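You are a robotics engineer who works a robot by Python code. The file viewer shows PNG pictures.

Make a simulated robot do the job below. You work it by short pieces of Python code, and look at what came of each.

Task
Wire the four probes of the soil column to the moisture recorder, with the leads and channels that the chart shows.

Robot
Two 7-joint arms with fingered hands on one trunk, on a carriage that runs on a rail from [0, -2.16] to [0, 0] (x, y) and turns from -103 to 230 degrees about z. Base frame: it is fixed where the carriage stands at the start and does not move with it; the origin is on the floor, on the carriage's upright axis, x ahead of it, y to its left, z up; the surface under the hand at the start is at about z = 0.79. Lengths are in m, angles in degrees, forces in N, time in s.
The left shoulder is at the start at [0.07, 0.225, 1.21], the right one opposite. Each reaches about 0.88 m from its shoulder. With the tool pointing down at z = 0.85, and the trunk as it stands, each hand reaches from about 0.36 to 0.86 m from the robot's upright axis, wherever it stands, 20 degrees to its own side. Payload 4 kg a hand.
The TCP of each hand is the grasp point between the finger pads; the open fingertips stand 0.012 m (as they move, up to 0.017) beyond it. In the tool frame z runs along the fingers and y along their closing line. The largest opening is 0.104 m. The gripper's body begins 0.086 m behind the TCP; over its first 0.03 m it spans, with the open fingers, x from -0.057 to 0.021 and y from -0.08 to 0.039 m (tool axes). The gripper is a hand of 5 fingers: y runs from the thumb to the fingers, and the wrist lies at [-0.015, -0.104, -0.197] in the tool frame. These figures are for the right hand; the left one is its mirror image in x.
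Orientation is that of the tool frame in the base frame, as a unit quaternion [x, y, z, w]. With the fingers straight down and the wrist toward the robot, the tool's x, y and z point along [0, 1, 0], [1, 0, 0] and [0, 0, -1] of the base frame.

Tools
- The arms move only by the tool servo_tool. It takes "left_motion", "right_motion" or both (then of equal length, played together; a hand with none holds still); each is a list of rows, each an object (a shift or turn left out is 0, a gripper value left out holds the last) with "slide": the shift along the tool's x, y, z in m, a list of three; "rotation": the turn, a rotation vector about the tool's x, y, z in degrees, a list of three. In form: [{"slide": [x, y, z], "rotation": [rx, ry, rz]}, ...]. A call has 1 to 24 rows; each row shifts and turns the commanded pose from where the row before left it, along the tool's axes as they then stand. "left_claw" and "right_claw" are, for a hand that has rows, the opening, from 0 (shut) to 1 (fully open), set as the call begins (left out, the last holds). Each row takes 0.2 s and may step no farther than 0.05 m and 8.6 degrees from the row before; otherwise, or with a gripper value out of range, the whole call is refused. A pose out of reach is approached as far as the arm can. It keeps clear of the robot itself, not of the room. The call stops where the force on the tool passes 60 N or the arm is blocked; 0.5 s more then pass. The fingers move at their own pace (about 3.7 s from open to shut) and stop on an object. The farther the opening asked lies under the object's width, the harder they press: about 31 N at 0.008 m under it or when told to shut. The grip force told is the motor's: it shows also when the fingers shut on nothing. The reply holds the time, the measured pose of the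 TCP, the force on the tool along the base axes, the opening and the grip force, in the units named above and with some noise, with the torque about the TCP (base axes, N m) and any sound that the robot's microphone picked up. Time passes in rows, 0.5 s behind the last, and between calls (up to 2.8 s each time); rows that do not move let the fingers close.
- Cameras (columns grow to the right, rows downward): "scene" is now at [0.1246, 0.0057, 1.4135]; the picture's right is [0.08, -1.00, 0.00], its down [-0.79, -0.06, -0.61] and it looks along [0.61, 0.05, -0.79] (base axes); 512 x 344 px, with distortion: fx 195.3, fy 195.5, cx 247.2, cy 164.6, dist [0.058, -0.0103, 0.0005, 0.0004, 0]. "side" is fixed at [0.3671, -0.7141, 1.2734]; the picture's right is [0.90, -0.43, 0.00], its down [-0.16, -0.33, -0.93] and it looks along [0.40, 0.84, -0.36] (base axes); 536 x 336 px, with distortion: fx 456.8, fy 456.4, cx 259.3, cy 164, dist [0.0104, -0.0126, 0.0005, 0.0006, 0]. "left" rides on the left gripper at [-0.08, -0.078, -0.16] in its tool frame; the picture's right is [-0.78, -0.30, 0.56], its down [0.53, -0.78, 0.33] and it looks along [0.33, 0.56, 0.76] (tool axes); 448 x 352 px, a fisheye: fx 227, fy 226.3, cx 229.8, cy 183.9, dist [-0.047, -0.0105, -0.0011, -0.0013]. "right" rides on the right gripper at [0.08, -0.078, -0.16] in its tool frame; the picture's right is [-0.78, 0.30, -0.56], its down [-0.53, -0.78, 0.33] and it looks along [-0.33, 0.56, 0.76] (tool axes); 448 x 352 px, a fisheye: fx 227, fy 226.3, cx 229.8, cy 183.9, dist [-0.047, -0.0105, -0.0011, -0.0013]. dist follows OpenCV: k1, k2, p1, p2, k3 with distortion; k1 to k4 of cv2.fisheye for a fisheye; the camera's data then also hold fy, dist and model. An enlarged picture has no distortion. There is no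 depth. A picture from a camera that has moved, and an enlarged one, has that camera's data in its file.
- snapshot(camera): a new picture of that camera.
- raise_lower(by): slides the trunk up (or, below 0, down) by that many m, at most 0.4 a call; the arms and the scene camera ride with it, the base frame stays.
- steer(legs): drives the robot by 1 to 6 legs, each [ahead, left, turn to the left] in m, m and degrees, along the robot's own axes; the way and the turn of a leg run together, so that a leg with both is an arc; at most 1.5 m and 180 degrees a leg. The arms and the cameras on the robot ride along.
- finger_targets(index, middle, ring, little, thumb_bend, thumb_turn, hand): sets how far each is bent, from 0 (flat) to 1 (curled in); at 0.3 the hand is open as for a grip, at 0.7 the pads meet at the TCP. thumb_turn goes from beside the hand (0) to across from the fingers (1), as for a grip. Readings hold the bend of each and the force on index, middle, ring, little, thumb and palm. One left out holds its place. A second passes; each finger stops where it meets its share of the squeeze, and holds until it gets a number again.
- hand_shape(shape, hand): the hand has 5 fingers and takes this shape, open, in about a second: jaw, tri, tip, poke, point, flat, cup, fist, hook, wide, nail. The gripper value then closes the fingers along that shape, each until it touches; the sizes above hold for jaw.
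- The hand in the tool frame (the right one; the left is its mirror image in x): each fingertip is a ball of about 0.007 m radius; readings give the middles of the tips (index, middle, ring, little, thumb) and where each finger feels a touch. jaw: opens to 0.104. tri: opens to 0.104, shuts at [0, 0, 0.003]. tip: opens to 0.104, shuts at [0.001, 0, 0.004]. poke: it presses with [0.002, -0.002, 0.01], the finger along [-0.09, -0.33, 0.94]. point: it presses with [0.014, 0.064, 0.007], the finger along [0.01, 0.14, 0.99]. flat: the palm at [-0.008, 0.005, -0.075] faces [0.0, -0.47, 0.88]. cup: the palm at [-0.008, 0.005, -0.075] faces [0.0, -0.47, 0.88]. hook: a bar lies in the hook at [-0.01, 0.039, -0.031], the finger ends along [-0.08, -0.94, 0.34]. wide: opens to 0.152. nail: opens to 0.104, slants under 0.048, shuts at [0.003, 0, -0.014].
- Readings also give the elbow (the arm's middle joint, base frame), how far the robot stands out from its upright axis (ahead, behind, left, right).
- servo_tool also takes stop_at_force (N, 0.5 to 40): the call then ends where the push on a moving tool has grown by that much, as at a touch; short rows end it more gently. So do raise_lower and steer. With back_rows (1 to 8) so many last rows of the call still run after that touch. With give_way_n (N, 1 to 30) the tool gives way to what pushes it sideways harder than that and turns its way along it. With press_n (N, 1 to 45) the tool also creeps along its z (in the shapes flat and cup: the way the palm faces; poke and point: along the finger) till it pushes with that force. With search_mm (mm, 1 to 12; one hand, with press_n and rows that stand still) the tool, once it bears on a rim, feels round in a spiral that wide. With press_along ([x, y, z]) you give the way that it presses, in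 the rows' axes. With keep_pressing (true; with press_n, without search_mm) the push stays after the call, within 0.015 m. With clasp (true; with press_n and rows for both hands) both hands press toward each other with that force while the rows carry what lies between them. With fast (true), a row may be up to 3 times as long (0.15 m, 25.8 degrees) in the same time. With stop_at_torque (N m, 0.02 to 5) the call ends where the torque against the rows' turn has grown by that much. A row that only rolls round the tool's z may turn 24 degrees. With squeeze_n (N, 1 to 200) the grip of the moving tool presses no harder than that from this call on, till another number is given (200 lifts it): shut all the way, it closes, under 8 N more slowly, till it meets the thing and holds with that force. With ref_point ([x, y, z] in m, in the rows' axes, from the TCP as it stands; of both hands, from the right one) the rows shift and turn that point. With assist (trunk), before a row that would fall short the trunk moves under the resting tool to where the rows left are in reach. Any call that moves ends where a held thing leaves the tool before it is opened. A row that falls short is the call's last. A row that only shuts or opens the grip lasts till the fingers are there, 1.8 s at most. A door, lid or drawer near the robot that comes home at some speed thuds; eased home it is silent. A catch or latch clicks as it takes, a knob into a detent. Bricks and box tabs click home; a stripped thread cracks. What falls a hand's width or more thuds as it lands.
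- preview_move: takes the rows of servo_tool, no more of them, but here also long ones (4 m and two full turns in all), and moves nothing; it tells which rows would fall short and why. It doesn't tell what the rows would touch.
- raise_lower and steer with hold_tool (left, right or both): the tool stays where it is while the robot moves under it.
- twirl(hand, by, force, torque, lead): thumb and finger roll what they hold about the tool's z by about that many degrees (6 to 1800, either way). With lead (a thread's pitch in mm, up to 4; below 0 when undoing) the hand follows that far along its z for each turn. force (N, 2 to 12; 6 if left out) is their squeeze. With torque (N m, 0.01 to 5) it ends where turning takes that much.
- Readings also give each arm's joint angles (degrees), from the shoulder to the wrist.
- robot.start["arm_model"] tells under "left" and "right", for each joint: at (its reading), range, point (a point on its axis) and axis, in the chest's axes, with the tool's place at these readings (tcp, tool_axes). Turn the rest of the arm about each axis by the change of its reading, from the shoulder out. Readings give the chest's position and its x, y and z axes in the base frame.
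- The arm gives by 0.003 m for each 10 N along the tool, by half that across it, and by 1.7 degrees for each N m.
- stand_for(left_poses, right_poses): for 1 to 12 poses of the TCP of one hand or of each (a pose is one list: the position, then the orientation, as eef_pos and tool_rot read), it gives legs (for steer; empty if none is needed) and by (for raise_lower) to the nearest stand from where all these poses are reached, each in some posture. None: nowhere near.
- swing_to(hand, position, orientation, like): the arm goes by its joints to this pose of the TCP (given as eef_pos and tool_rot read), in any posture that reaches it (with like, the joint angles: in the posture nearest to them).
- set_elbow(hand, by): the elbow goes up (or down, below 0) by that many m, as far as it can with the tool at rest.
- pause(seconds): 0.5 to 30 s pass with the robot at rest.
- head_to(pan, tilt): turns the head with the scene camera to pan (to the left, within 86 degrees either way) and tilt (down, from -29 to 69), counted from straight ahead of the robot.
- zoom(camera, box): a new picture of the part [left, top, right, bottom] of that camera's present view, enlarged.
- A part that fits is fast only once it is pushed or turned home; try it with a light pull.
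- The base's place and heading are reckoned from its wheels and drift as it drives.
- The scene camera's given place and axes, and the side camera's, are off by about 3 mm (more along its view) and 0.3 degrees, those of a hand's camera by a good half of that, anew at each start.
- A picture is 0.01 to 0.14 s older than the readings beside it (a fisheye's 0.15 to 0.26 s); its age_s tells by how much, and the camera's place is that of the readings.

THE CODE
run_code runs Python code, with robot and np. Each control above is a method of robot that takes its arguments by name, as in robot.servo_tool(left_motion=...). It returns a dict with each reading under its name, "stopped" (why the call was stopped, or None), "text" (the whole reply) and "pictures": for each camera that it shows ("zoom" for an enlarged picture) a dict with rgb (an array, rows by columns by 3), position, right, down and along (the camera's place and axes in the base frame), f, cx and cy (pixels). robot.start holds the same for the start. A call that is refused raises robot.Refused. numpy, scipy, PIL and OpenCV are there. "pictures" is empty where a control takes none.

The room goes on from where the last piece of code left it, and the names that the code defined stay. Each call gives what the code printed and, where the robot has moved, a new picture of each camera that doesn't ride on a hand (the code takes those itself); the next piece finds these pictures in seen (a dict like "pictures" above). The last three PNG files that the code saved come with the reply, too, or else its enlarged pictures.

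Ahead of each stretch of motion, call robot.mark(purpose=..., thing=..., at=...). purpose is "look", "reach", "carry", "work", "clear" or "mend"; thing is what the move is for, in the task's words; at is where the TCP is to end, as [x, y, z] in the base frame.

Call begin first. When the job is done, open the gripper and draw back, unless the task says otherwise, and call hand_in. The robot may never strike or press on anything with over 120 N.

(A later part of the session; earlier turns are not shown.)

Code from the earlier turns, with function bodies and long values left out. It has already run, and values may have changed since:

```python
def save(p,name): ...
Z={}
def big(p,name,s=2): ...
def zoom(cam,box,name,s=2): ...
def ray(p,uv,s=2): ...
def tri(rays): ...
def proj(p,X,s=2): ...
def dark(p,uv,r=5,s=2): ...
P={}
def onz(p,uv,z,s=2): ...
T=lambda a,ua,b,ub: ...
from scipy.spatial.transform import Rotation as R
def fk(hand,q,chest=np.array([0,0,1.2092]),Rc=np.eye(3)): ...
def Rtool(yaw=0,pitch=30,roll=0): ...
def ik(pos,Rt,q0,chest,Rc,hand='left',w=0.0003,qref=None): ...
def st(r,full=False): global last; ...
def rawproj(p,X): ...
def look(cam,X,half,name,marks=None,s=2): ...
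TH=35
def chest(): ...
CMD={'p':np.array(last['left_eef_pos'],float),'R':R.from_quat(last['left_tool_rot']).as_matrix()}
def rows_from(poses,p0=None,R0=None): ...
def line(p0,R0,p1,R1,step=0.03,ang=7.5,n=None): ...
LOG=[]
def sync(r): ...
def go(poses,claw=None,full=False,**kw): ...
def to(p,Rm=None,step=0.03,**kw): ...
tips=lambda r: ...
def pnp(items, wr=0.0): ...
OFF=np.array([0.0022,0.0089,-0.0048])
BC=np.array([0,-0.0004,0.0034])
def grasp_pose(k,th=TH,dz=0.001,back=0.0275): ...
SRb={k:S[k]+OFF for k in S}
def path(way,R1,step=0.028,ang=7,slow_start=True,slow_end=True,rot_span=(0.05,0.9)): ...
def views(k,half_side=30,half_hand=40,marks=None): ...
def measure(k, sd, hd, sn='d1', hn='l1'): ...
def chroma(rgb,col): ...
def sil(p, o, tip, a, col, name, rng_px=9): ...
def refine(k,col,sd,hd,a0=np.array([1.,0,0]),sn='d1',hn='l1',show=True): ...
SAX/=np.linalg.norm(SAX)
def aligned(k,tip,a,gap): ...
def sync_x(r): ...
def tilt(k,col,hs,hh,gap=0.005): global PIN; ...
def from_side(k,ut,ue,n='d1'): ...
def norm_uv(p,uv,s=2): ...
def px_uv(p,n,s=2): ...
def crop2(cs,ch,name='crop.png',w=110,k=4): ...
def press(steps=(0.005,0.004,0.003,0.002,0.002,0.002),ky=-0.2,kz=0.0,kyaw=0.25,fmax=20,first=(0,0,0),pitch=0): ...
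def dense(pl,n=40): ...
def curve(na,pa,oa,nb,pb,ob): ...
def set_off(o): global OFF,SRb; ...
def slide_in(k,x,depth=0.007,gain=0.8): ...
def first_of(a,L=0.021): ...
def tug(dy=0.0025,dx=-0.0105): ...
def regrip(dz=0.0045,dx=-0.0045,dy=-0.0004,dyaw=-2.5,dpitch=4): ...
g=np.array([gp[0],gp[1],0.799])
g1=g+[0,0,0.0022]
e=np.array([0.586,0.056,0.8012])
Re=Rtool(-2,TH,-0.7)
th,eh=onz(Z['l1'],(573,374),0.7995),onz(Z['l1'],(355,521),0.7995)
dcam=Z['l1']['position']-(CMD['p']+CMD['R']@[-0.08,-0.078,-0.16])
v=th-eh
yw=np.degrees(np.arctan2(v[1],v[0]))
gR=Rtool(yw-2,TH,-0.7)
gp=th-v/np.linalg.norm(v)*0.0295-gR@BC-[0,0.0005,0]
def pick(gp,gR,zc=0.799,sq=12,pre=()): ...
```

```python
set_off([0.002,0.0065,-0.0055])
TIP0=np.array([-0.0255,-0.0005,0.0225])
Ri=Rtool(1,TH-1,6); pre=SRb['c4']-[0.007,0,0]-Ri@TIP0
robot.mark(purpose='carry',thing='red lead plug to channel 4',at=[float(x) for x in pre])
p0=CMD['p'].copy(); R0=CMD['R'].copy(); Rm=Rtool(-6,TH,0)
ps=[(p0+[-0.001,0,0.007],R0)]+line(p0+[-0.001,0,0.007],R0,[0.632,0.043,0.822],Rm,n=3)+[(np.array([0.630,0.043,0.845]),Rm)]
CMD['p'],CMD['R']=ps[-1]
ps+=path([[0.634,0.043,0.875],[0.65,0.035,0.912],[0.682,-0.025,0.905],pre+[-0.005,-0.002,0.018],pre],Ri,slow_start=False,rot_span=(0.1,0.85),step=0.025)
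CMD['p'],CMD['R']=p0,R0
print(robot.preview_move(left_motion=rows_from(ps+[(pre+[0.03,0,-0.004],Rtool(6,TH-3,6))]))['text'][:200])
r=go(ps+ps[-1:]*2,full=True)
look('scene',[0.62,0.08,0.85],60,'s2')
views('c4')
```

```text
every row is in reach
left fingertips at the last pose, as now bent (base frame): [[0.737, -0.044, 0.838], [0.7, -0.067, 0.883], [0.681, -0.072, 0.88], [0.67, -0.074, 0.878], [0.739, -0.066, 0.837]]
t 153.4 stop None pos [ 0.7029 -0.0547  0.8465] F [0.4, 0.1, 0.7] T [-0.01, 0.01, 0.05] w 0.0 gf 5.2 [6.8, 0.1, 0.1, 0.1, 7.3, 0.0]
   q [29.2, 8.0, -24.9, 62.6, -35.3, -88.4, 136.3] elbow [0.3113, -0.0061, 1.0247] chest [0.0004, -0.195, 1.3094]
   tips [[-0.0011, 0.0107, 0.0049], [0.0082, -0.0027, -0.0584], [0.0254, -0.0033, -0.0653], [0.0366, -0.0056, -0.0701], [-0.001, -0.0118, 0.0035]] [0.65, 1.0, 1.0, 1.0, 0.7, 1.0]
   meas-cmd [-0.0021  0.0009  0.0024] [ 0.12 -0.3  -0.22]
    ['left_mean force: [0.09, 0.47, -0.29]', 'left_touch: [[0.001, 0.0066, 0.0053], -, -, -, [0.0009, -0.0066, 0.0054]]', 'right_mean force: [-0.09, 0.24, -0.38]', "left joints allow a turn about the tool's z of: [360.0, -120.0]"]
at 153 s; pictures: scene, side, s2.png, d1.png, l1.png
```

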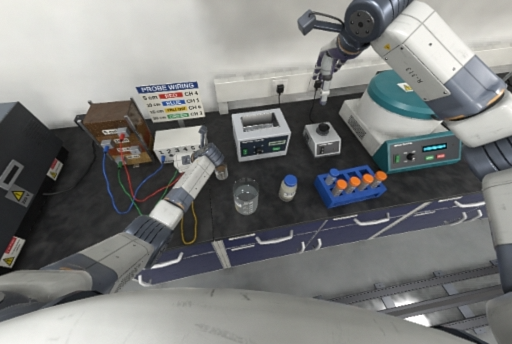

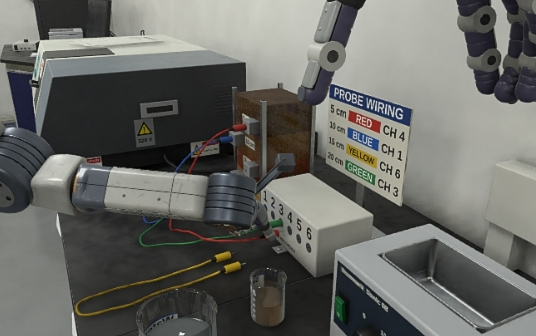

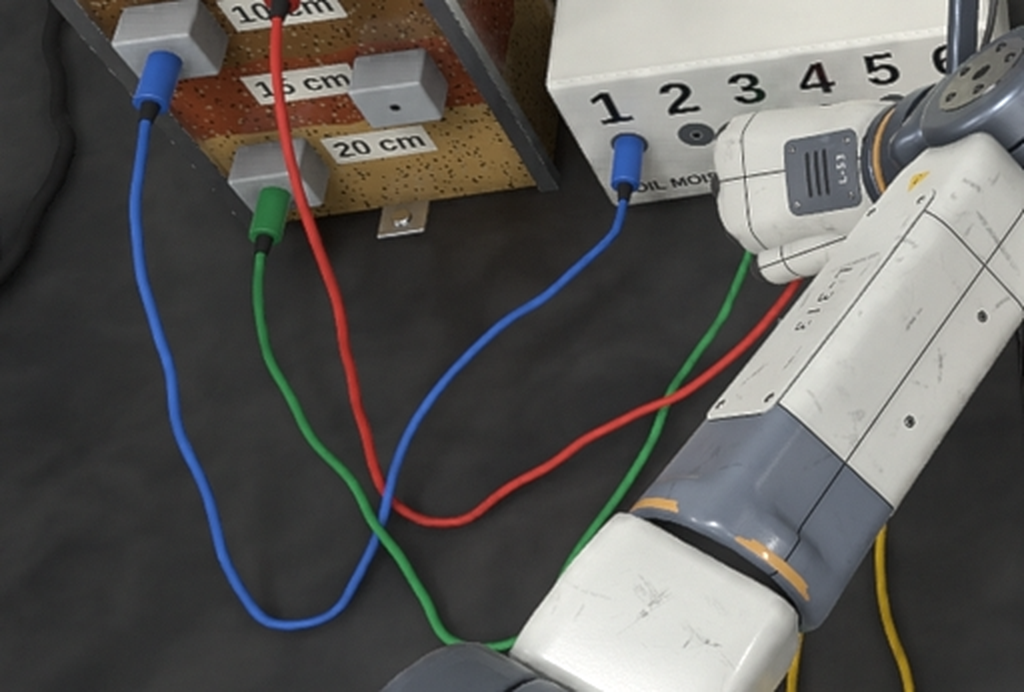

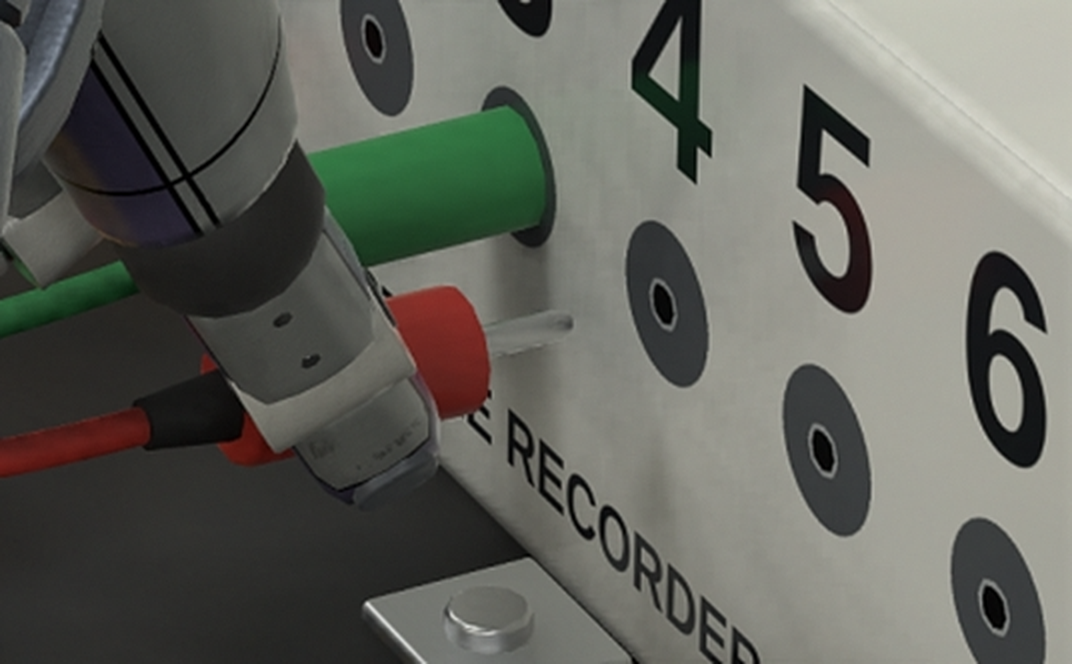

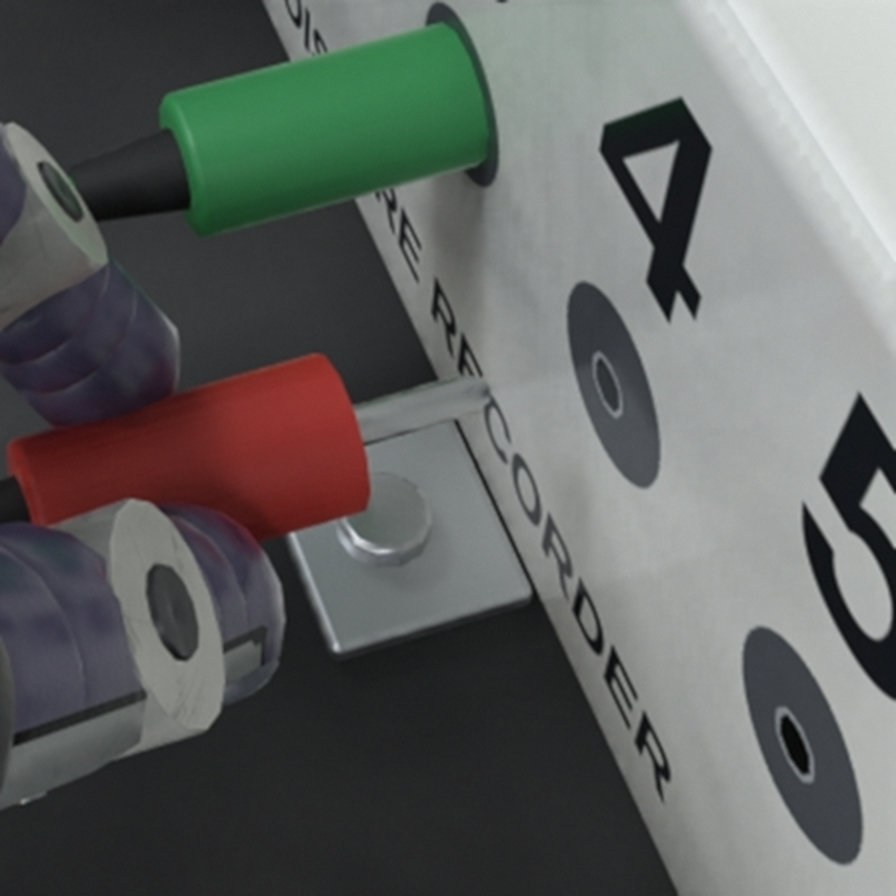

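```python
x,a=refine('c4','r',dict(hole=(663,303),tip=(574,320)),dict(hole=(608,384),tip=(494,391)),show=False)
p1,R1=aligned('c4',x,a,0.0025)
robot.mark(purpose='work',thing='red lead plug into channel 4',at=[float(v) for v in p1+SAX*0.015])
r=go(line(CMD['p'],CMD['R'],p1,R1,n=2)+[(p1,R1)]*2)
views('c4')
```

```text
tip-hole mm [-8.98  3.38 -1.57] res [ 0.03 -0.02  0.  ] yaw -0.33 pitch up -0.12 rad 0.00689 n [21, 41] med 0.042
tip in tool [-0.0228  0.0027  0.023 ]
t 154.3 stop None pos [ 0.712  -0.0579  0.8468] F [-0.3, 0.5, -0.4] T [-0.04, 0.0, 0.02] w 0.0 gf 5.5 [6.8, 0.1, 0.0, 0.0, 7.2, 0.0]
   q [31.1, 7.0, -24.8, 59.4, -35.5, -87.7, 137.1] elbow [0.3181, -0.0158, 1.027] chest [0.0004, -0.1949, 1.3094]
   meas-cmd [0.0005 0.0014 0.0012] [ 0.09 -0.09 -0.31]
    ['left_mean force: [-0.05, 0.21, -0.2]', 'left_touch: [[-0.0007, 0.0062, 0.006], -, -, -, [-0.0002, -0.0072, 0.0061]]', 'right_mean force: [0.06, -0.23, -0.22]', "left joints allow a turn about the tool's z of: [360.0, -90.0]"]
at 154 s; pictures: scene, side, d1.png, l1.png
```

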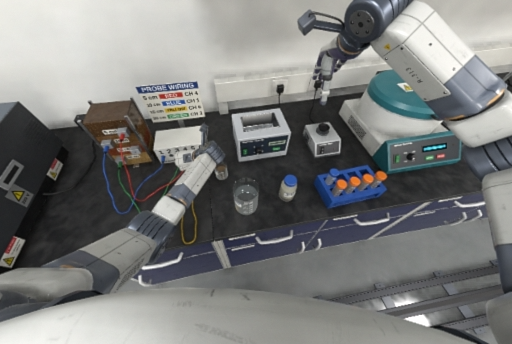

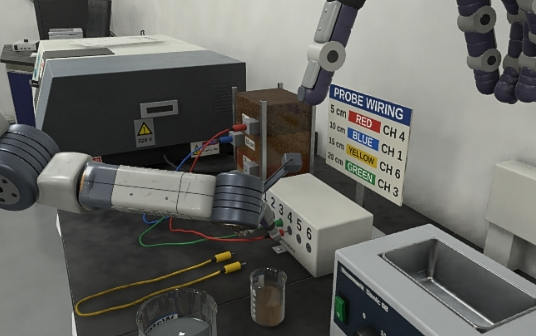

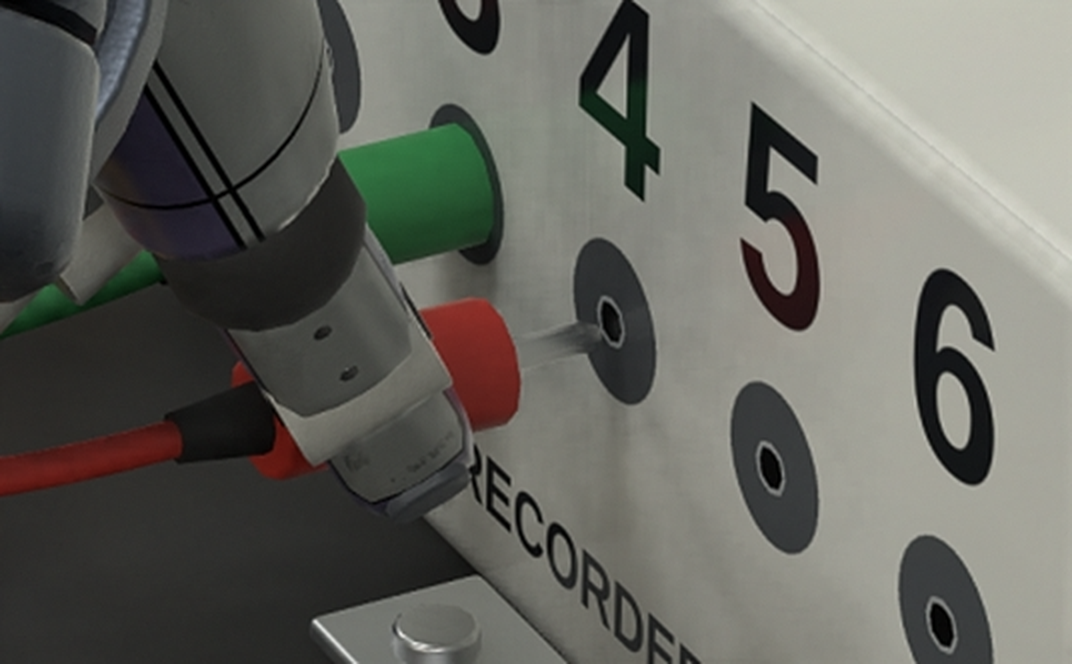

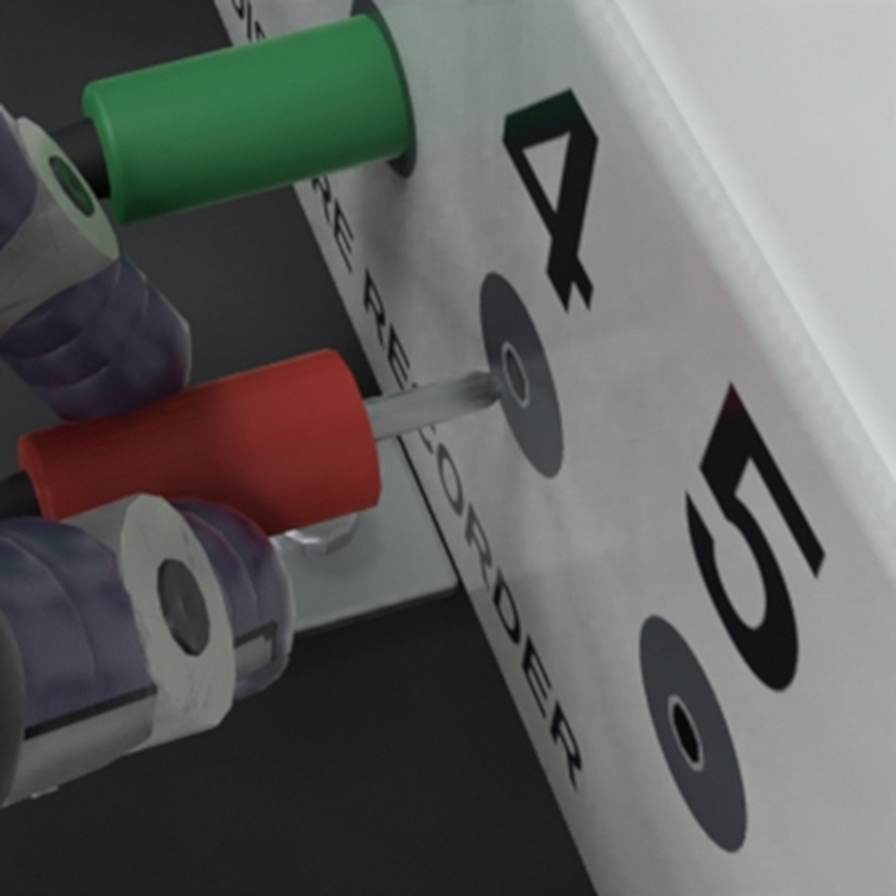

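```python
x,a=refine('c4','r',dict(hole=(611,321),tip=(600,333)),dict(hole=(515,374),tip=(505,385)),show=True)
print(x,a)
```

```text
tip-hole mm [-1.16  0.13 -1.21] res [ 0.19 -0.11 -0.  ] yaw 0.91 pitch up -0.79 rad 0.0069 n [20, 41] med 0.043
tip in tool [-0.0233  0.0027  0.0248]
[ 0.7446 -0.0549  0.8385] [ 0.9998  0.0158 -0.0137]
at 154 s; pictures: fit.png
```

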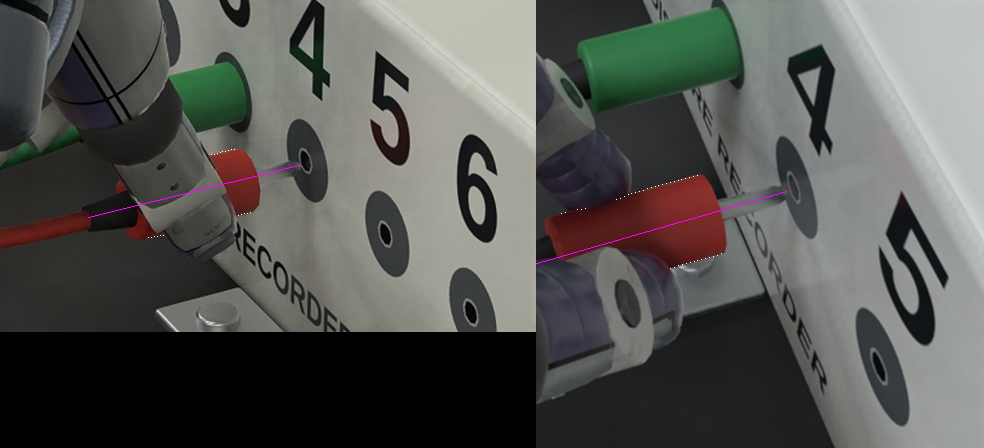

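```python
robot.mark(purpose='work',thing='red plug into channel 4',at=[float(v) for v in CMD['p']+[0.012,0,0.001]])
r=slide_in('c4',x,depth=0.0095,gain=0.9)
views('c4')
```

```text
t 155.6 stop None pos [ 0.7212 -0.0592  0.8487] F [-3.6, 0.0, 0.0] T [0.01, 0.0, 0.03] w 0.0021 gf 12.0 [10.4, 0.0, 0.0, 0.0, 9.8, 0.0]
   q [33.1, 6.5, -24.6, 56.2, -35.4, -86.6, 137.2] elbow [0.3281, -0.0215, 1.0338] chest [0.0002, -0.195, 1.3094]
   meas-cmd [-0.001   0.0002  0.002 ] [ 0.05  0.16 -0.19]
    ['left_touch: [[0.0008, 0.0066, 0.0062], -, -, -, [0.0006, -0.0058, 0.005]]', "left joints allow a turn about the tool's z of: [360.0, -80.0]"]
at 156 s; pictures: scene, side, d1.png, l1.png
```

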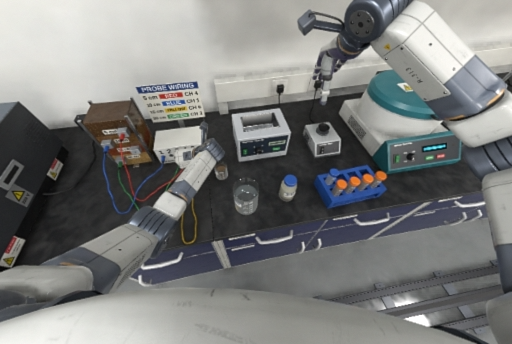

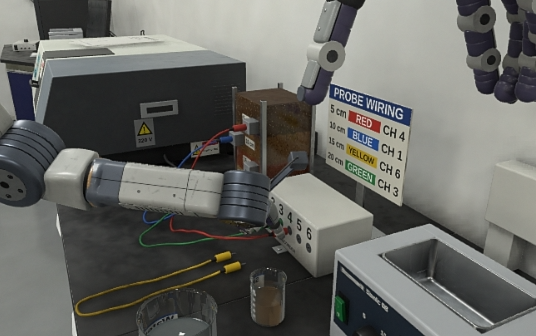

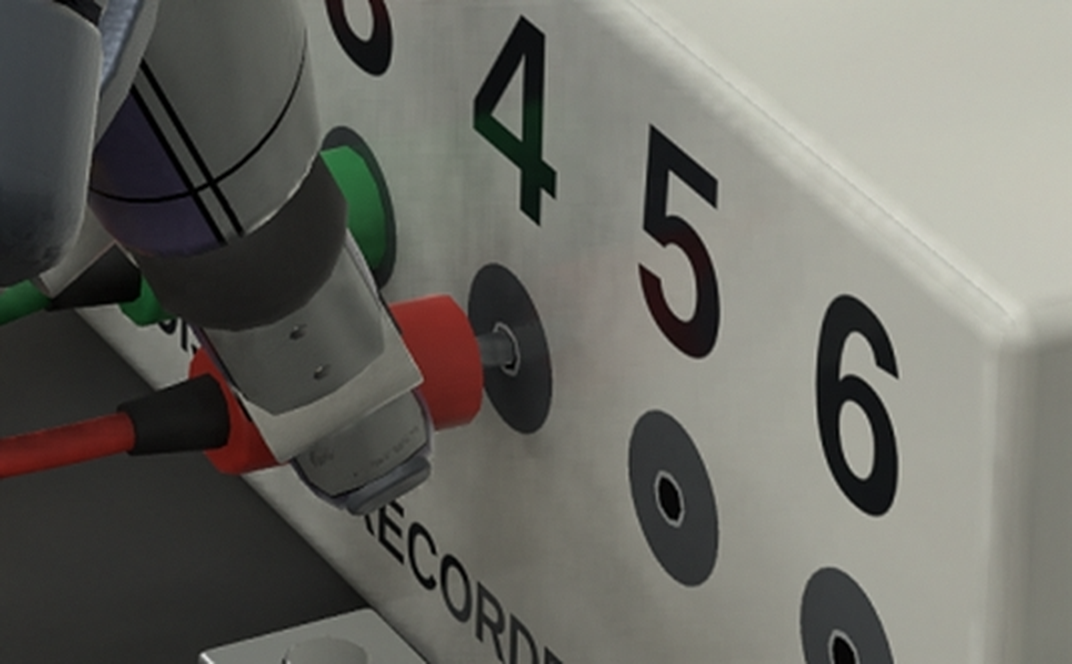

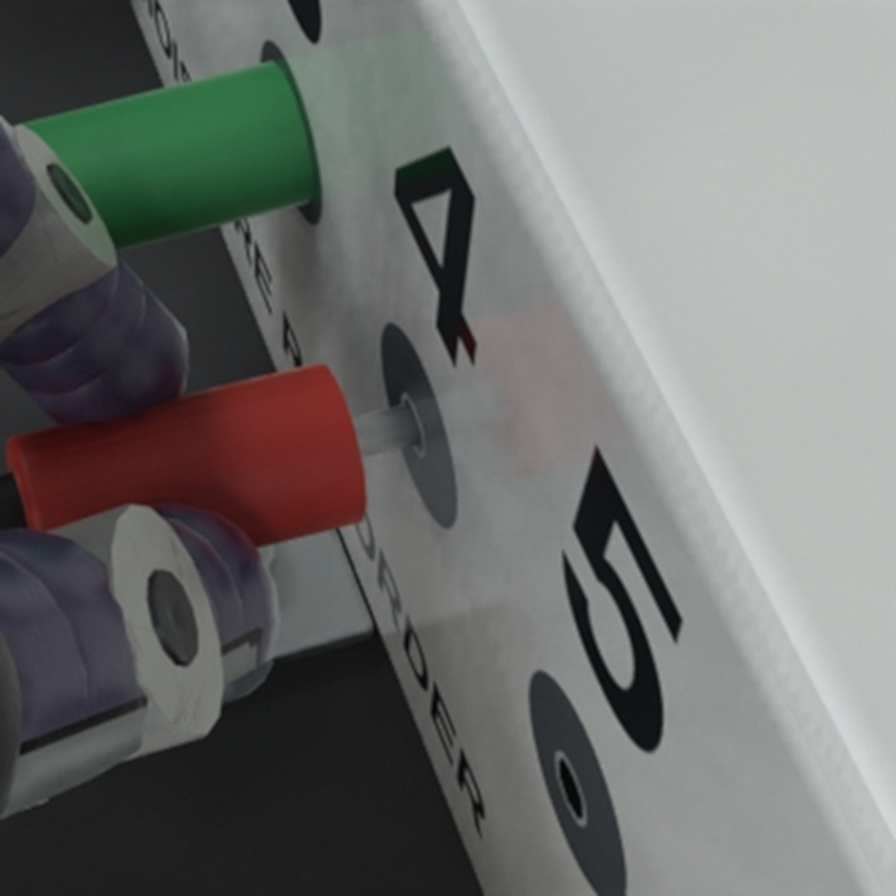

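```python
x,a=tilt('c4','r',(510,348),(415,425),gap=0.0055)
L=LOG[-1]
Rm=R.from_quat(L['left_tool_rot']).as_matrix(); pm=np.array(L['left_eef_pos'])
T=np.array(L['left_fingertips'])
print((pm+T@Rm.T-SRb['c4']).round(4))
print(SRb['c4'],SRb['c3'])
# earlier successful presses for comparison
for i,l in enumerate(LOG):
    if 'snap' in l['text']:
        Rm=R.from_quat(l['left_tool_rot']).as_matrix(); pm=np.array(l['left_eef_pos']); T=np.array(l['left_fingertips'])
        k=min(SRb,key=lambda k:np.linalg.norm(SRb[k]-pm))
        print(i,k,(pm+T@Rm.T-SRb[k]).round(4)[[0,4]],l['left_ft_force'],l['left_finger forces'])
```

```text
tip-hole mm [-0.    0.05  0.09] res [-0.  0. -0.] yaw -1.51 pitch up -1.27 rad 0.00687 n [18, 39] med 0.049
tip in tool [-0.0155  0.003   0.0193]
[[-0.0212  0.007   0.0067]
 [-0.0638 -0.0124  0.0523]
 [-0.0819 -0.013   0.0484]
 [-0.0938 -0.0153  0.0459]
 [-0.0228 -0.0149  0.0058]]
[ 0.7458 -0.0551  0.8397] [ 0.7456 -0.0214  0.8398]
14 p10 [[-0.0123  0.0112  0.0013]
 [-0.0116 -0.0099  0.0023]] [-12.9, 1.1, -0.5] [28.7, 0.1, 0.1, 0.0, 27.8, 0.0]
35 c1 [[-0.0144  0.0088 -0.0003]
 [-0.0138 -0.0124 -0.0008]] [-11.5, 2.0, 0.2] [29.2, 0.0, 0.1, 0.0, 28.6, 0.0]
58 p20 [[-0.0114  0.0115  0.0012]
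 [-0.011  -0.0095 -0.0014]] [-10.6, 0.7, -1.0] [29.1, 0.0, 0.1, 0.0, 28.3, 0.1]
74 c3 [[-0.0122  0.0094  0.0007]
 [-0.0124 -0.0122  0.0009]] [-10.7, -0.7, 0.7] [28.4, 0.0, 0.1, 0.0, 28.1, 0.1]
89 p5 [[-0.0123  0.0094 -0.0006]
 [-0.0141 -0.0111 -0.0004]] [-9.9, 0.6, 0.3] [28.0, 0.0, 0.0, 0.1, 26.3, 0.1]
at 156 s; pictures: fit.png
```

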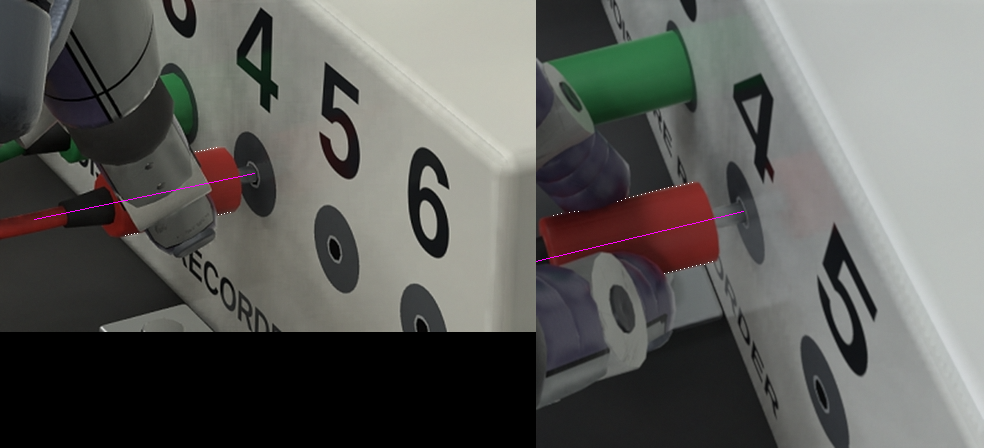

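```python
def rel(i,k):
    l=LOG[i]; Rm=R.from_quat(l['left_tool_rot']).as_matrix(); pm=np.array(l['left_eef_pos']); T=np.array(l['left_fingertips'])
    Q=((pm+T@Rm.T-SRb[k])*1000).round(1)
    print(i,k,'tcp',((pm-SRb[k])*1000).round(1),'idx',Q[0],'thb',Q[4],'F',l['left_ft_force'],l['left_finger forces'][0],'ytool',Rm[:,1].round(3),'z',Rm[:,2].round(3))
for i in range(65,78): rel(i,'c3')
for i in range(80,93): rel(i,'p5')
for i in range(len(LOG)-2,len(LOG)): rel(i,'c4')
```

```text
65 c3 tcp [-38.6  -3.2   5.2] idx [-36.3   7.6   3.3] thb [-36.  -15.    3.3] F [0.0, -0.9, 0.1] 3.7 ytool [-0.037  0.999  0.003] z [ 0.572  0.024 -0.82 ]
66 c3 tcp [-31.   -1.9   5.4] idx [-29.4   9.    3.3] thb [-28.1 -13.4   4.5] F [-0.2, 0.7, -0.8] 3.7 ytool [-0.09   0.996  0.003] z [ 0.536  0.051 -0.843]
67 c3 tcp [-23.2  -2.2   4.6] idx [-21.6   8.7   2.5] thb [-21.2 -14.    3.1] F [-3.8, -0.3, 1.1] 5.6 ytool [-0.092  0.996  0.002] z [ 0.537  0.052 -0.842]
68 c3 tcp [-22.8  -1.6   5.4] idx [-21.8  15.5   2. ] thb [-19.5 -18.6   2. ] F [0.2, 0.0, -0.3] 0.1 ytool [-0.092  0.996  0.002] z [ 0.536  0.051 -0.843]
69 c3 tcp [-23.8  -3.5   1.9] idx [-22.   13.5  -1.4] thb [-21.2 -20.7  -1.5] F [-0.2, 0.4, -0.9] 0.0 ytool [-0.049  0.999  0.002] z [ 0.539  0.028 -0.842]
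70 c3 tcp [-23.8  -3.2   2. ] idx [-22.    8.3  -0.5] thb [-22.1 -12.5   0.6] F [-0.9, 0.5, -0.1] 28.2 ytool [-0.049  0.999  0.002] z [ 0.541  0.028 -0.841]
71 c3 tcp [-20.8  -2.2   3.2] idx [-19.5   9.4   0.7] thb [-19.  -11.9   0.6] F [-2.9, 2.1, 1.1] 28.6 ytool [-0.068  0.998  0.016] z [ 0.468  0.046 -0.882]
72 c3 tcp [-18.3  -2.6   4.1] idx [-17.2   9.    1.6] thb [-17.6 -12.9   0.6] F [-7.3, 1.7, 0.4] 28.7 ytool [-0.088  0.996  0.015] z [ 0.466  0.055 -0.883]
73 c3 tcp [-15.8  -2.1   3.2] idx [-15.    9.5   0.7] thb [-16.1 -10.9   1.3] F [-11.9, 2.3, 0.8] 29.3 ytool [-0.111  0.994  0.015] z [ 0.469  0.066 -0.881]
74 c3 tcp [-12.8  -2.2   3.2] idx [-12.2   9.4   0.7] thb [-12.4 -12.2   0.9] F [-10.7, -0.7, 0.7] 28.4 ytool [-0.13   0.991  0.017] z [ 0.466  0.076 -0.882]
75 c3 tcp [-12.4  -2.3   3.5] idx [-11.8   9.3   1. ] thb [-13.2 -11.1   1.8] F [-13.9, 1.5, 0.9] 28.3 ytool [-0.131  0.991  0.015] z [ 0.466  0.075 -0.882]
76 c3 tcp [-15.1  -3.5   4.9] idx [-12.9   8.2   2.7] thb [-12.8 -13.5   3. ] F [1.4, -1.0, -0.7] 26.6 ytool [-0.08   0.997  0.015] z [ 0.472  0.051 -0.88 ]
77 c3 tcp [-13.4  -3.9   3.8] idx [-12.9  15.7  -0. ] thb [ -9.9 -22.    0.6] F [0.0, 0.0, -0.3] 0.1 ytool [-0.082  0.997  0.014] z [ 0.471  0.051 -0.88 ]
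80 p5 tcp [  -9.6  -10.7 -185.5] idx [  -3.1   -1.7 -188. ] thb [ -10.4  -24.5 -186.9] F [-0.8, -1.3, 5.1] 13.2 ytool [ 0.314  0.949 -0.01 ] z [ 0.547 -0.189 -0.816]
81 p5 tcp [-35.9   3.3   8.7] idx [-33.2  14.    6. ] thb [-32.6 -10.7   6.1] F [0.5, 0.9, 0.1] 5.3 ytool [-0.035  0.999 -0.003] z [ 0.577  0.018 -0.816]
82 p5 tcp [-30.2  -2.1   7.5] idx [-28.    8.6   4.6] thb [-26.9 -16.    4.7] F [0.2, -0.8, 0.0] 5.2 ytool [-0.056  0.998  0.001] z [ 0.509  0.03  -0.86 ]
83 p5 tcp [-17.8  -0.2   7.6] idx [-15.6  10.5   4.7] thb [-15.1 -12.    4.7] F [-4.7, -0.4, -0.1] 8.4 ytool [-0.057  0.998  0.003] z [ 0.509  0.032 -0.86 ]
84 p5 tcp [-16.8  -1.2   6.3] idx [-16.   16.2   3.1] thb [-13.8 -18.8   3.1] F [1.1, 0.2, -0.5] 0.1 ytool [-0.057  0.998  0.003] z [ 0.509  0.032 -0.86 ]
85 p5 tcp [-20.4  -2.2   0.8] idx [-17.8  15.2  -2.3] thb [-17.8 -19.9  -2. ] F [1.1, -0.1, 0.8] 0.0 ytool [-0.015  1.    -0.005] z [ 0.608  0.005 -0.794]
86 p5 tcp [-20.6  -1.7   0.6] idx [-17.8   9.2  -1.9] thb [-18.9 -11.3  -1.2] F [-1.2, 0.8, 0.1] 28.8 ytool [-0.015  1.    -0.005] z [ 0.607  0.005 -0.795]
87 p5 tcp [-17.6  -0.3   0.9] idx [-15.   10.7  -1.4] thb [-17.5  -9.8  -0.8] F [-6.7, 1.5, -0.9] 28.9 ytool [-0.034  0.999  0.001] z [ 0.628  0.022 -0.778]
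88 p5 tcp [-16.3  -1.5   0.6] idx [-13.9   9.5  -1.8] thb [-16.1 -11.1  -2.2] F [-12.3, 1.3, 0.2] 28.6 ytool [-0.056  0.998 -0.003] z [ 0.629  0.033 -0.777]
89 p5 tcp [-14.5  -1.7   1.7] idx [-12.3   9.4  -0.6] thb [-14.1 -11.1  -0.4] F [-9.9, 0.6, 0.3] 28.0 ytool [-0.072  0.997 -0.   ] z [ 0.63   0.045 -0.775]
90 p5 tcp [-12.6  -3.2   1.2] idx [-10.4   7.9  -1.1] thb [-12.2 -12.6  -0.9] F [-10.5, 0.4, -0.4] 27.4 ytool [-0.072  0.997 -0.   ] z [ 0.63   0.045 -0.775]
91 p5 tcp [-12.2  -3.2   1.6] idx [-10.    7.9  -0.8] thb [-11.7 -12.6  -0.5] F [-14.7, 0.7, 0.2] 28.1 ytool [-0.074  0.997 -0.001] z [ 0.628  0.046 -0.777]
92 p5 tcp [-14.8  -2.3  -0.3] idx [-12.    8.6  -2.7] thb [-11.9 -12.   -0.3] F [3.1, -0.8, -0.2] 26.4 ytool [-0.024  1.    -0.004] z [ 0.633  0.012 -0.774]
103 c4 tcp [-33.8  -2.8   7.1] idx [-30.3   8.3   4.8] thb [-30.7 -14.2   3.5] F [-0.3, 0.5, -0.4] 6.8 ytool [-0.022  0.994  0.106] z [ 0.56   0.1   -0.822]
104 c4 tcp [-24.6  -4.1   9. ] idx [-21.2   7.    6.7] thb [-22.8 -14.9   5.8] F [-3.6, 0.0, 0.0] 10.4 ytool [-0.024  0.994  0.106] z [ 0.556  0.101 -0.825]
at 156 s; pictures: none, as the robot has not moved
```

```python
r=regrip(dz=0.0043,dx=-0.001,dy=-0.0004,dyaw=-1.0,dpitch=3)
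for i in range(len(LOG)-3,len(LOG)): rel(i,'c4')
views('c4')
```

```text
t 156.5 stop None pos [ 0.7214 -0.058   0.848 ] F [1.1, -0.3, 0.1] T [0.0, -0.02, 0.0] w 0.0196 gf 0.1 [0.1, 0.1, 0.0, 0.0, 0.0, 0.0]
   q [33.1, 6.5, -24.6, 56.2, -35.4, -86.5, 137.2] elbow [0.3302, -0.0236, 1.035] chest [0.0003, -0.195, 1.3094]
   meas-cmd [0.0002 0.0014 0.0013] [ 0.09 -0.09 -0.31]
    ["left joints allow a turn about the tool's z of: [360.0, -80.0]"]
t 157.4 stop None pos [ 0.7208 -0.059   0.8425] F [0.4, -0.2, 0.0] T [-0.02, 0.01, 0.0] w 0.0181 gf 0.1 [0.0, 0.0, 0.1, 0.0, 0.0, 0.0]
   q [31.1, 7.2, -25.4, 57.7, -37.0, -84.3, 140.1] elbow [0.3187, -0.0151, 1.0304] chest [0.0006, -0.1952, 1.3094]
   meas-cmd [-0.0004  0.0004  0.0001] [ 0.04 -0.17 -0.23]
    ["left joints allow a turn about the tool's z of: [360.0, -200.0]"]
t 159.1 stop None pos [ 0.7206 -0.0587  0.8424] F [1.5, 0.1, -0.6] T [0.02, -0.01, 0.02] w 0.0052 gf 31.2 [29.7, 0.0, 0.0, 0.0, 28.7, 0.0]
   q [31.1, 7.2, -25.3, 57.8, -37.0, -84.3, 140.1] elbow [0.3195, -0.0142, 1.03] chest [0.0006, -0.195, 1.3094]
   tips [[-0.0012, 0.0126, 0.0038], [0.0089, -0.0023, -0.0565], [0.0246, -0.006, -0.0644], [0.036, -0.0073, -0.0698], [-0.0003, -0.0105, 0.0029]] [0.65, 0.99, 1.0, 1.0, 0.68, 1.0]
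   meas-cmd [-0.0006  0.0007 -0.    ] [ 0.15 -0.28 -0.2 ]
    ['left_mean force: [0.24, 0.04, -0.14]', 'left_touch: [[-0.0002, 0.0071, 0.0033], -, -, -, [0.0, -0.0048, 0.0029]]', 'right_mean force: [0.07, 0.09, 0.04]', "left joints allow a turn about the tool's z of: [360.0, -200.0]"]
105 c4 tcp [-24.4  -2.9   8.3] idx [-21.6  16.3   7.2] thb [-22.  -21.5   4.2] F [1.1, -0.3, 0.1] 0.1 ytool [-0.022  0.994  0.106] z [ 0.56   0.1   -0.822]
106 c4 tcp [-25.   -3.9   2.8] idx [-22.7  14.1   1.5] thb [-22.5 -21.6  -1. ] F [0.4, -0.2, 0.0] 0.0 ytool [-0.012  0.995  0.104] z [ 0.605  0.09  -0.791]
107 c4 tcp [-25.2  -3.6   2.7] idx [-22.1   9.2   1.7] thb [-23.  -13.8  -0.5] F [1.5, 0.1, -0.6] 29.7 ytool [-0.012  0.994  0.105] z [ 0.606  0.091 -0.79 ]
at 159 s; pictures: scene, side, d1.png, l1.png
```

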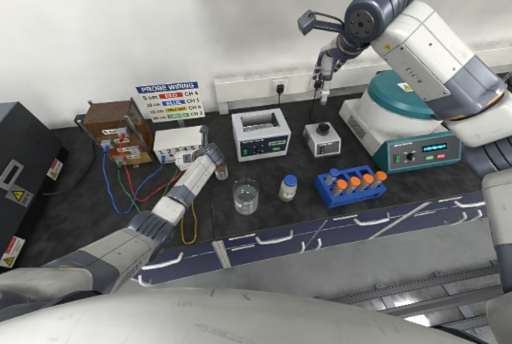

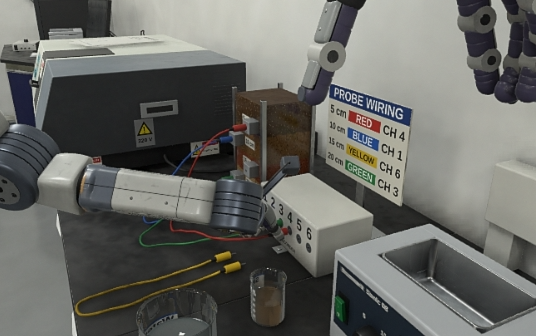

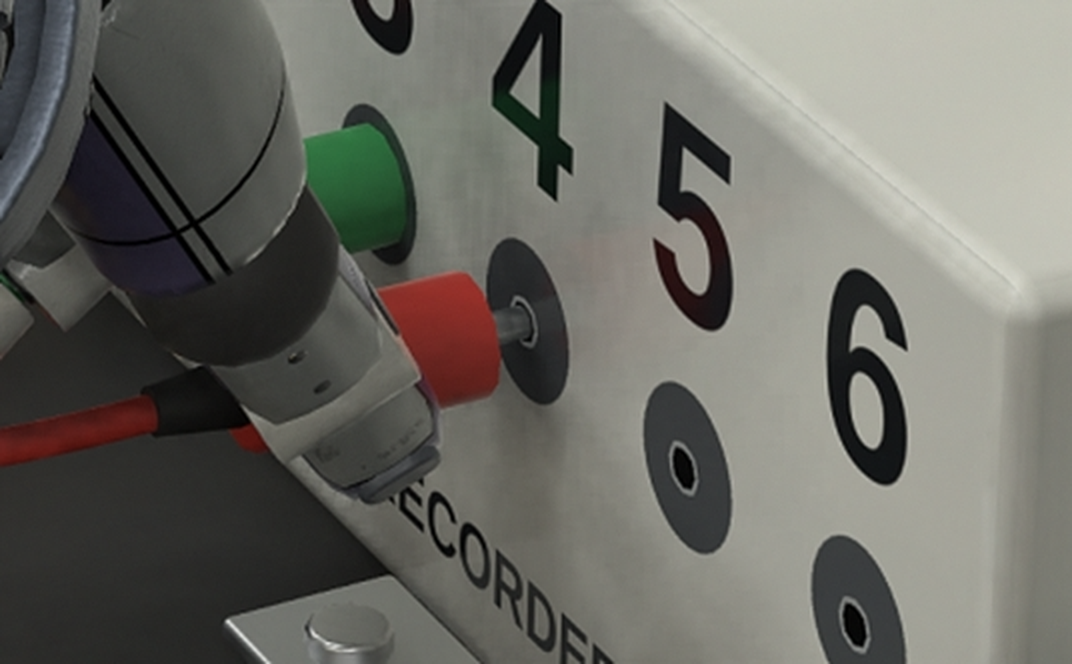

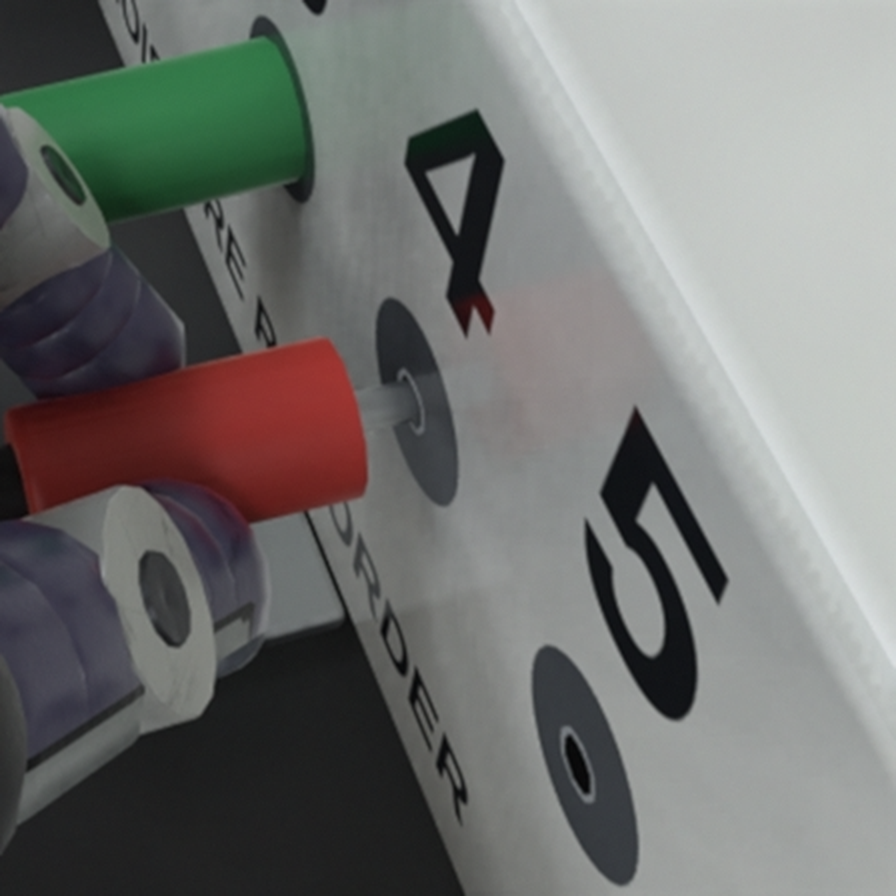

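```python
x,a=tilt('c4','r',(526,321),(412,401),gap=0.005)
if abs(a[1])<0.1 and abs(a[2])<0.1:
    ok,mv=press(ky=-0.12,kyaw=0.2,first=first_of(a),pitch=np.degrees(a[2]))
    if ok:
        r=go([(CMD['p']+[0.0017,-0.0002,0],CMD['R'])])
    views('c4')
```

```text
tip-hole mm [ 0.07  0.18 -0.08] res [ 0.  0. -0.] yaw -1.47 pitch up -0.05 rad 0.00684 n [22, 49] med 0.035
tip in tool [-0.0177  0.0038  0.0175]
t 159.7 stop None pos [ 0.7222 -0.0597  0.8445] F [-5.1, 1.7, -0.1] T [0.02, 0.0, 0.06] w 0.0054 gf 31.1 [29.5, 0.0, 0.0, 0.1, 26.7, 0.0]
   q [32.4, 6.3, -25.1, 55.4, -37.3, -84.7, 141.0] elbow [0.3258, -0.0206, 1.0339] chest [-0.001, -0.1946, 1.3085]
   meas-cmd [-0.004   0.0009  0.0021] [ 0.07 -0.04  0.12]
    ['left_touch: [[0.0001, 0.0091, 0.0052], -, -, -, [0.0014, -0.0042, 0.0034]]', "left joints allow a turn about the tool's z of: [360.0, -90.0]"]
   sep 0.0224 [-0.0006  0.0134  0.0047] [ 0.0009 -0.009   0.002 ]
t 160.3 stop None pos [ 0.7251 -0.0588  0.8434] F [-10.1, 2.0, 2.7] T [-0.01, 0.01, 0.06] w 0.0054 gf 30.9 [29.5, 0.1, 0.0, 0.0, 26.6, 0.0]
   q [33.7, 5.5, -24.9, 52.8, -37.6, -85.0, 142.0] elbow [0.3312, -0.029, 1.0384] chest [-0.001, -0.1952, 1.3096]
   meas-cmd [-0.0051  0.0017  0.001 ] [0.25 0.23 0.16]
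    ['left_touch: [[-0.0008, 0.0091, 0.0045], -, -, -, [0.0019, -0.0047, 0.0025]]', "left joints allow a turn about the tool's z of: [360.0, -80.0]"]
   sep 0.0224 [-0.0006  0.0134  0.0047] [ 0.0009 -0.009   0.002 ]
t 160.9 stop None pos [ 0.7256 -0.0608  0.8447] F [-9.4, 1.6, -0.1] T [0.01, -0.02, 0.09] w 0.0056 gf 31.0 [29.1, 0.1, 0.0, 0.0, 26.3, 0.0]
   q [34.7, 5.0, -24.8, 51.2, -37.9, -85.2, 142.9] elbow [0.3335, -0.0324, 1.0408] chest [-0.0012, -0.1949, 1.3096]
   meas-cmd [-0.0076 -0.0005  0.0015] [ 0.29 -0.18  0.12]
    ['left_touch: [[0.0006, 0.0092, 0.0048], -, -, -, [0.0022, -0.0045, 0.0032]]', "left joints allow a turn about the tool's z of: [360.0, -70.0]"]
   sep 0.0219 [-0.0007  0.0129  0.0046] [ 0.0009 -0.009   0.002 ]
t 161.5 stop None pos [ 0.7286 -0.0586  0.8437] F [-9.2, 0.7, 1.1] T [0.08, 0.01, 0.08] w 0.0059 gf 30.7 [29.1, 0.1, 0.0, 0.0, 27.7, 0.1]
   q [35.8, 4.4, -24.5, 49.1, -38.1, -85.3, 143.8] elbow [0.3359, -0.0367, 1.0437] chest [-0.0006, -0.1952, 1.3096]
   meas-cmd [-0.0066  0.0015  0.0005] [ 0.32 -0.01  0.07]
    ['left_touch: [[0.0002, 0.0088, 0.0043], -, -, -, [0.002, -0.0042, 0.0031]]', "left joints allow a turn about the tool's z of: [360.0, -60.0]", 'heard: snap']
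   sep 0.0221 [-0.0004  0.0131  0.004 ] [ 0.0009 -0.009   0.002 ]
snapped True moved [ 0.014  -0.0007  0.0007]
t 161.9 stop None pos [ 0.7291 -0.0586  0.8435] F [-12.6, 0.5, 1.2] T [-0.03, 0.02, 0.09] w 0.0059 gf 30.9 [28.9, 0.0, 0.0, 0.0, 28.0, 0.0]
   q [36.2, 4.2, -24.5, 48.2, -38.1, -85.1, 144.1] elbow [0.3397, -0.0377, 1.0443] chest [-0.0034, -0.1961, 1.3092]
   meas-cmd [-0.0078  0.0017  0.0003] [ 0.25 -0.02  0.28]
    ['left_touch: [[0.0005, 0.0094, 0.004], -, -, -, [0.0012, -0.0036, 0.0027]]', "left joints allow a turn about the tool's z of: [360.0, -50.0]"]
at 162 s; pictures: scene, side, fit.png, d1.png, l1.png
```

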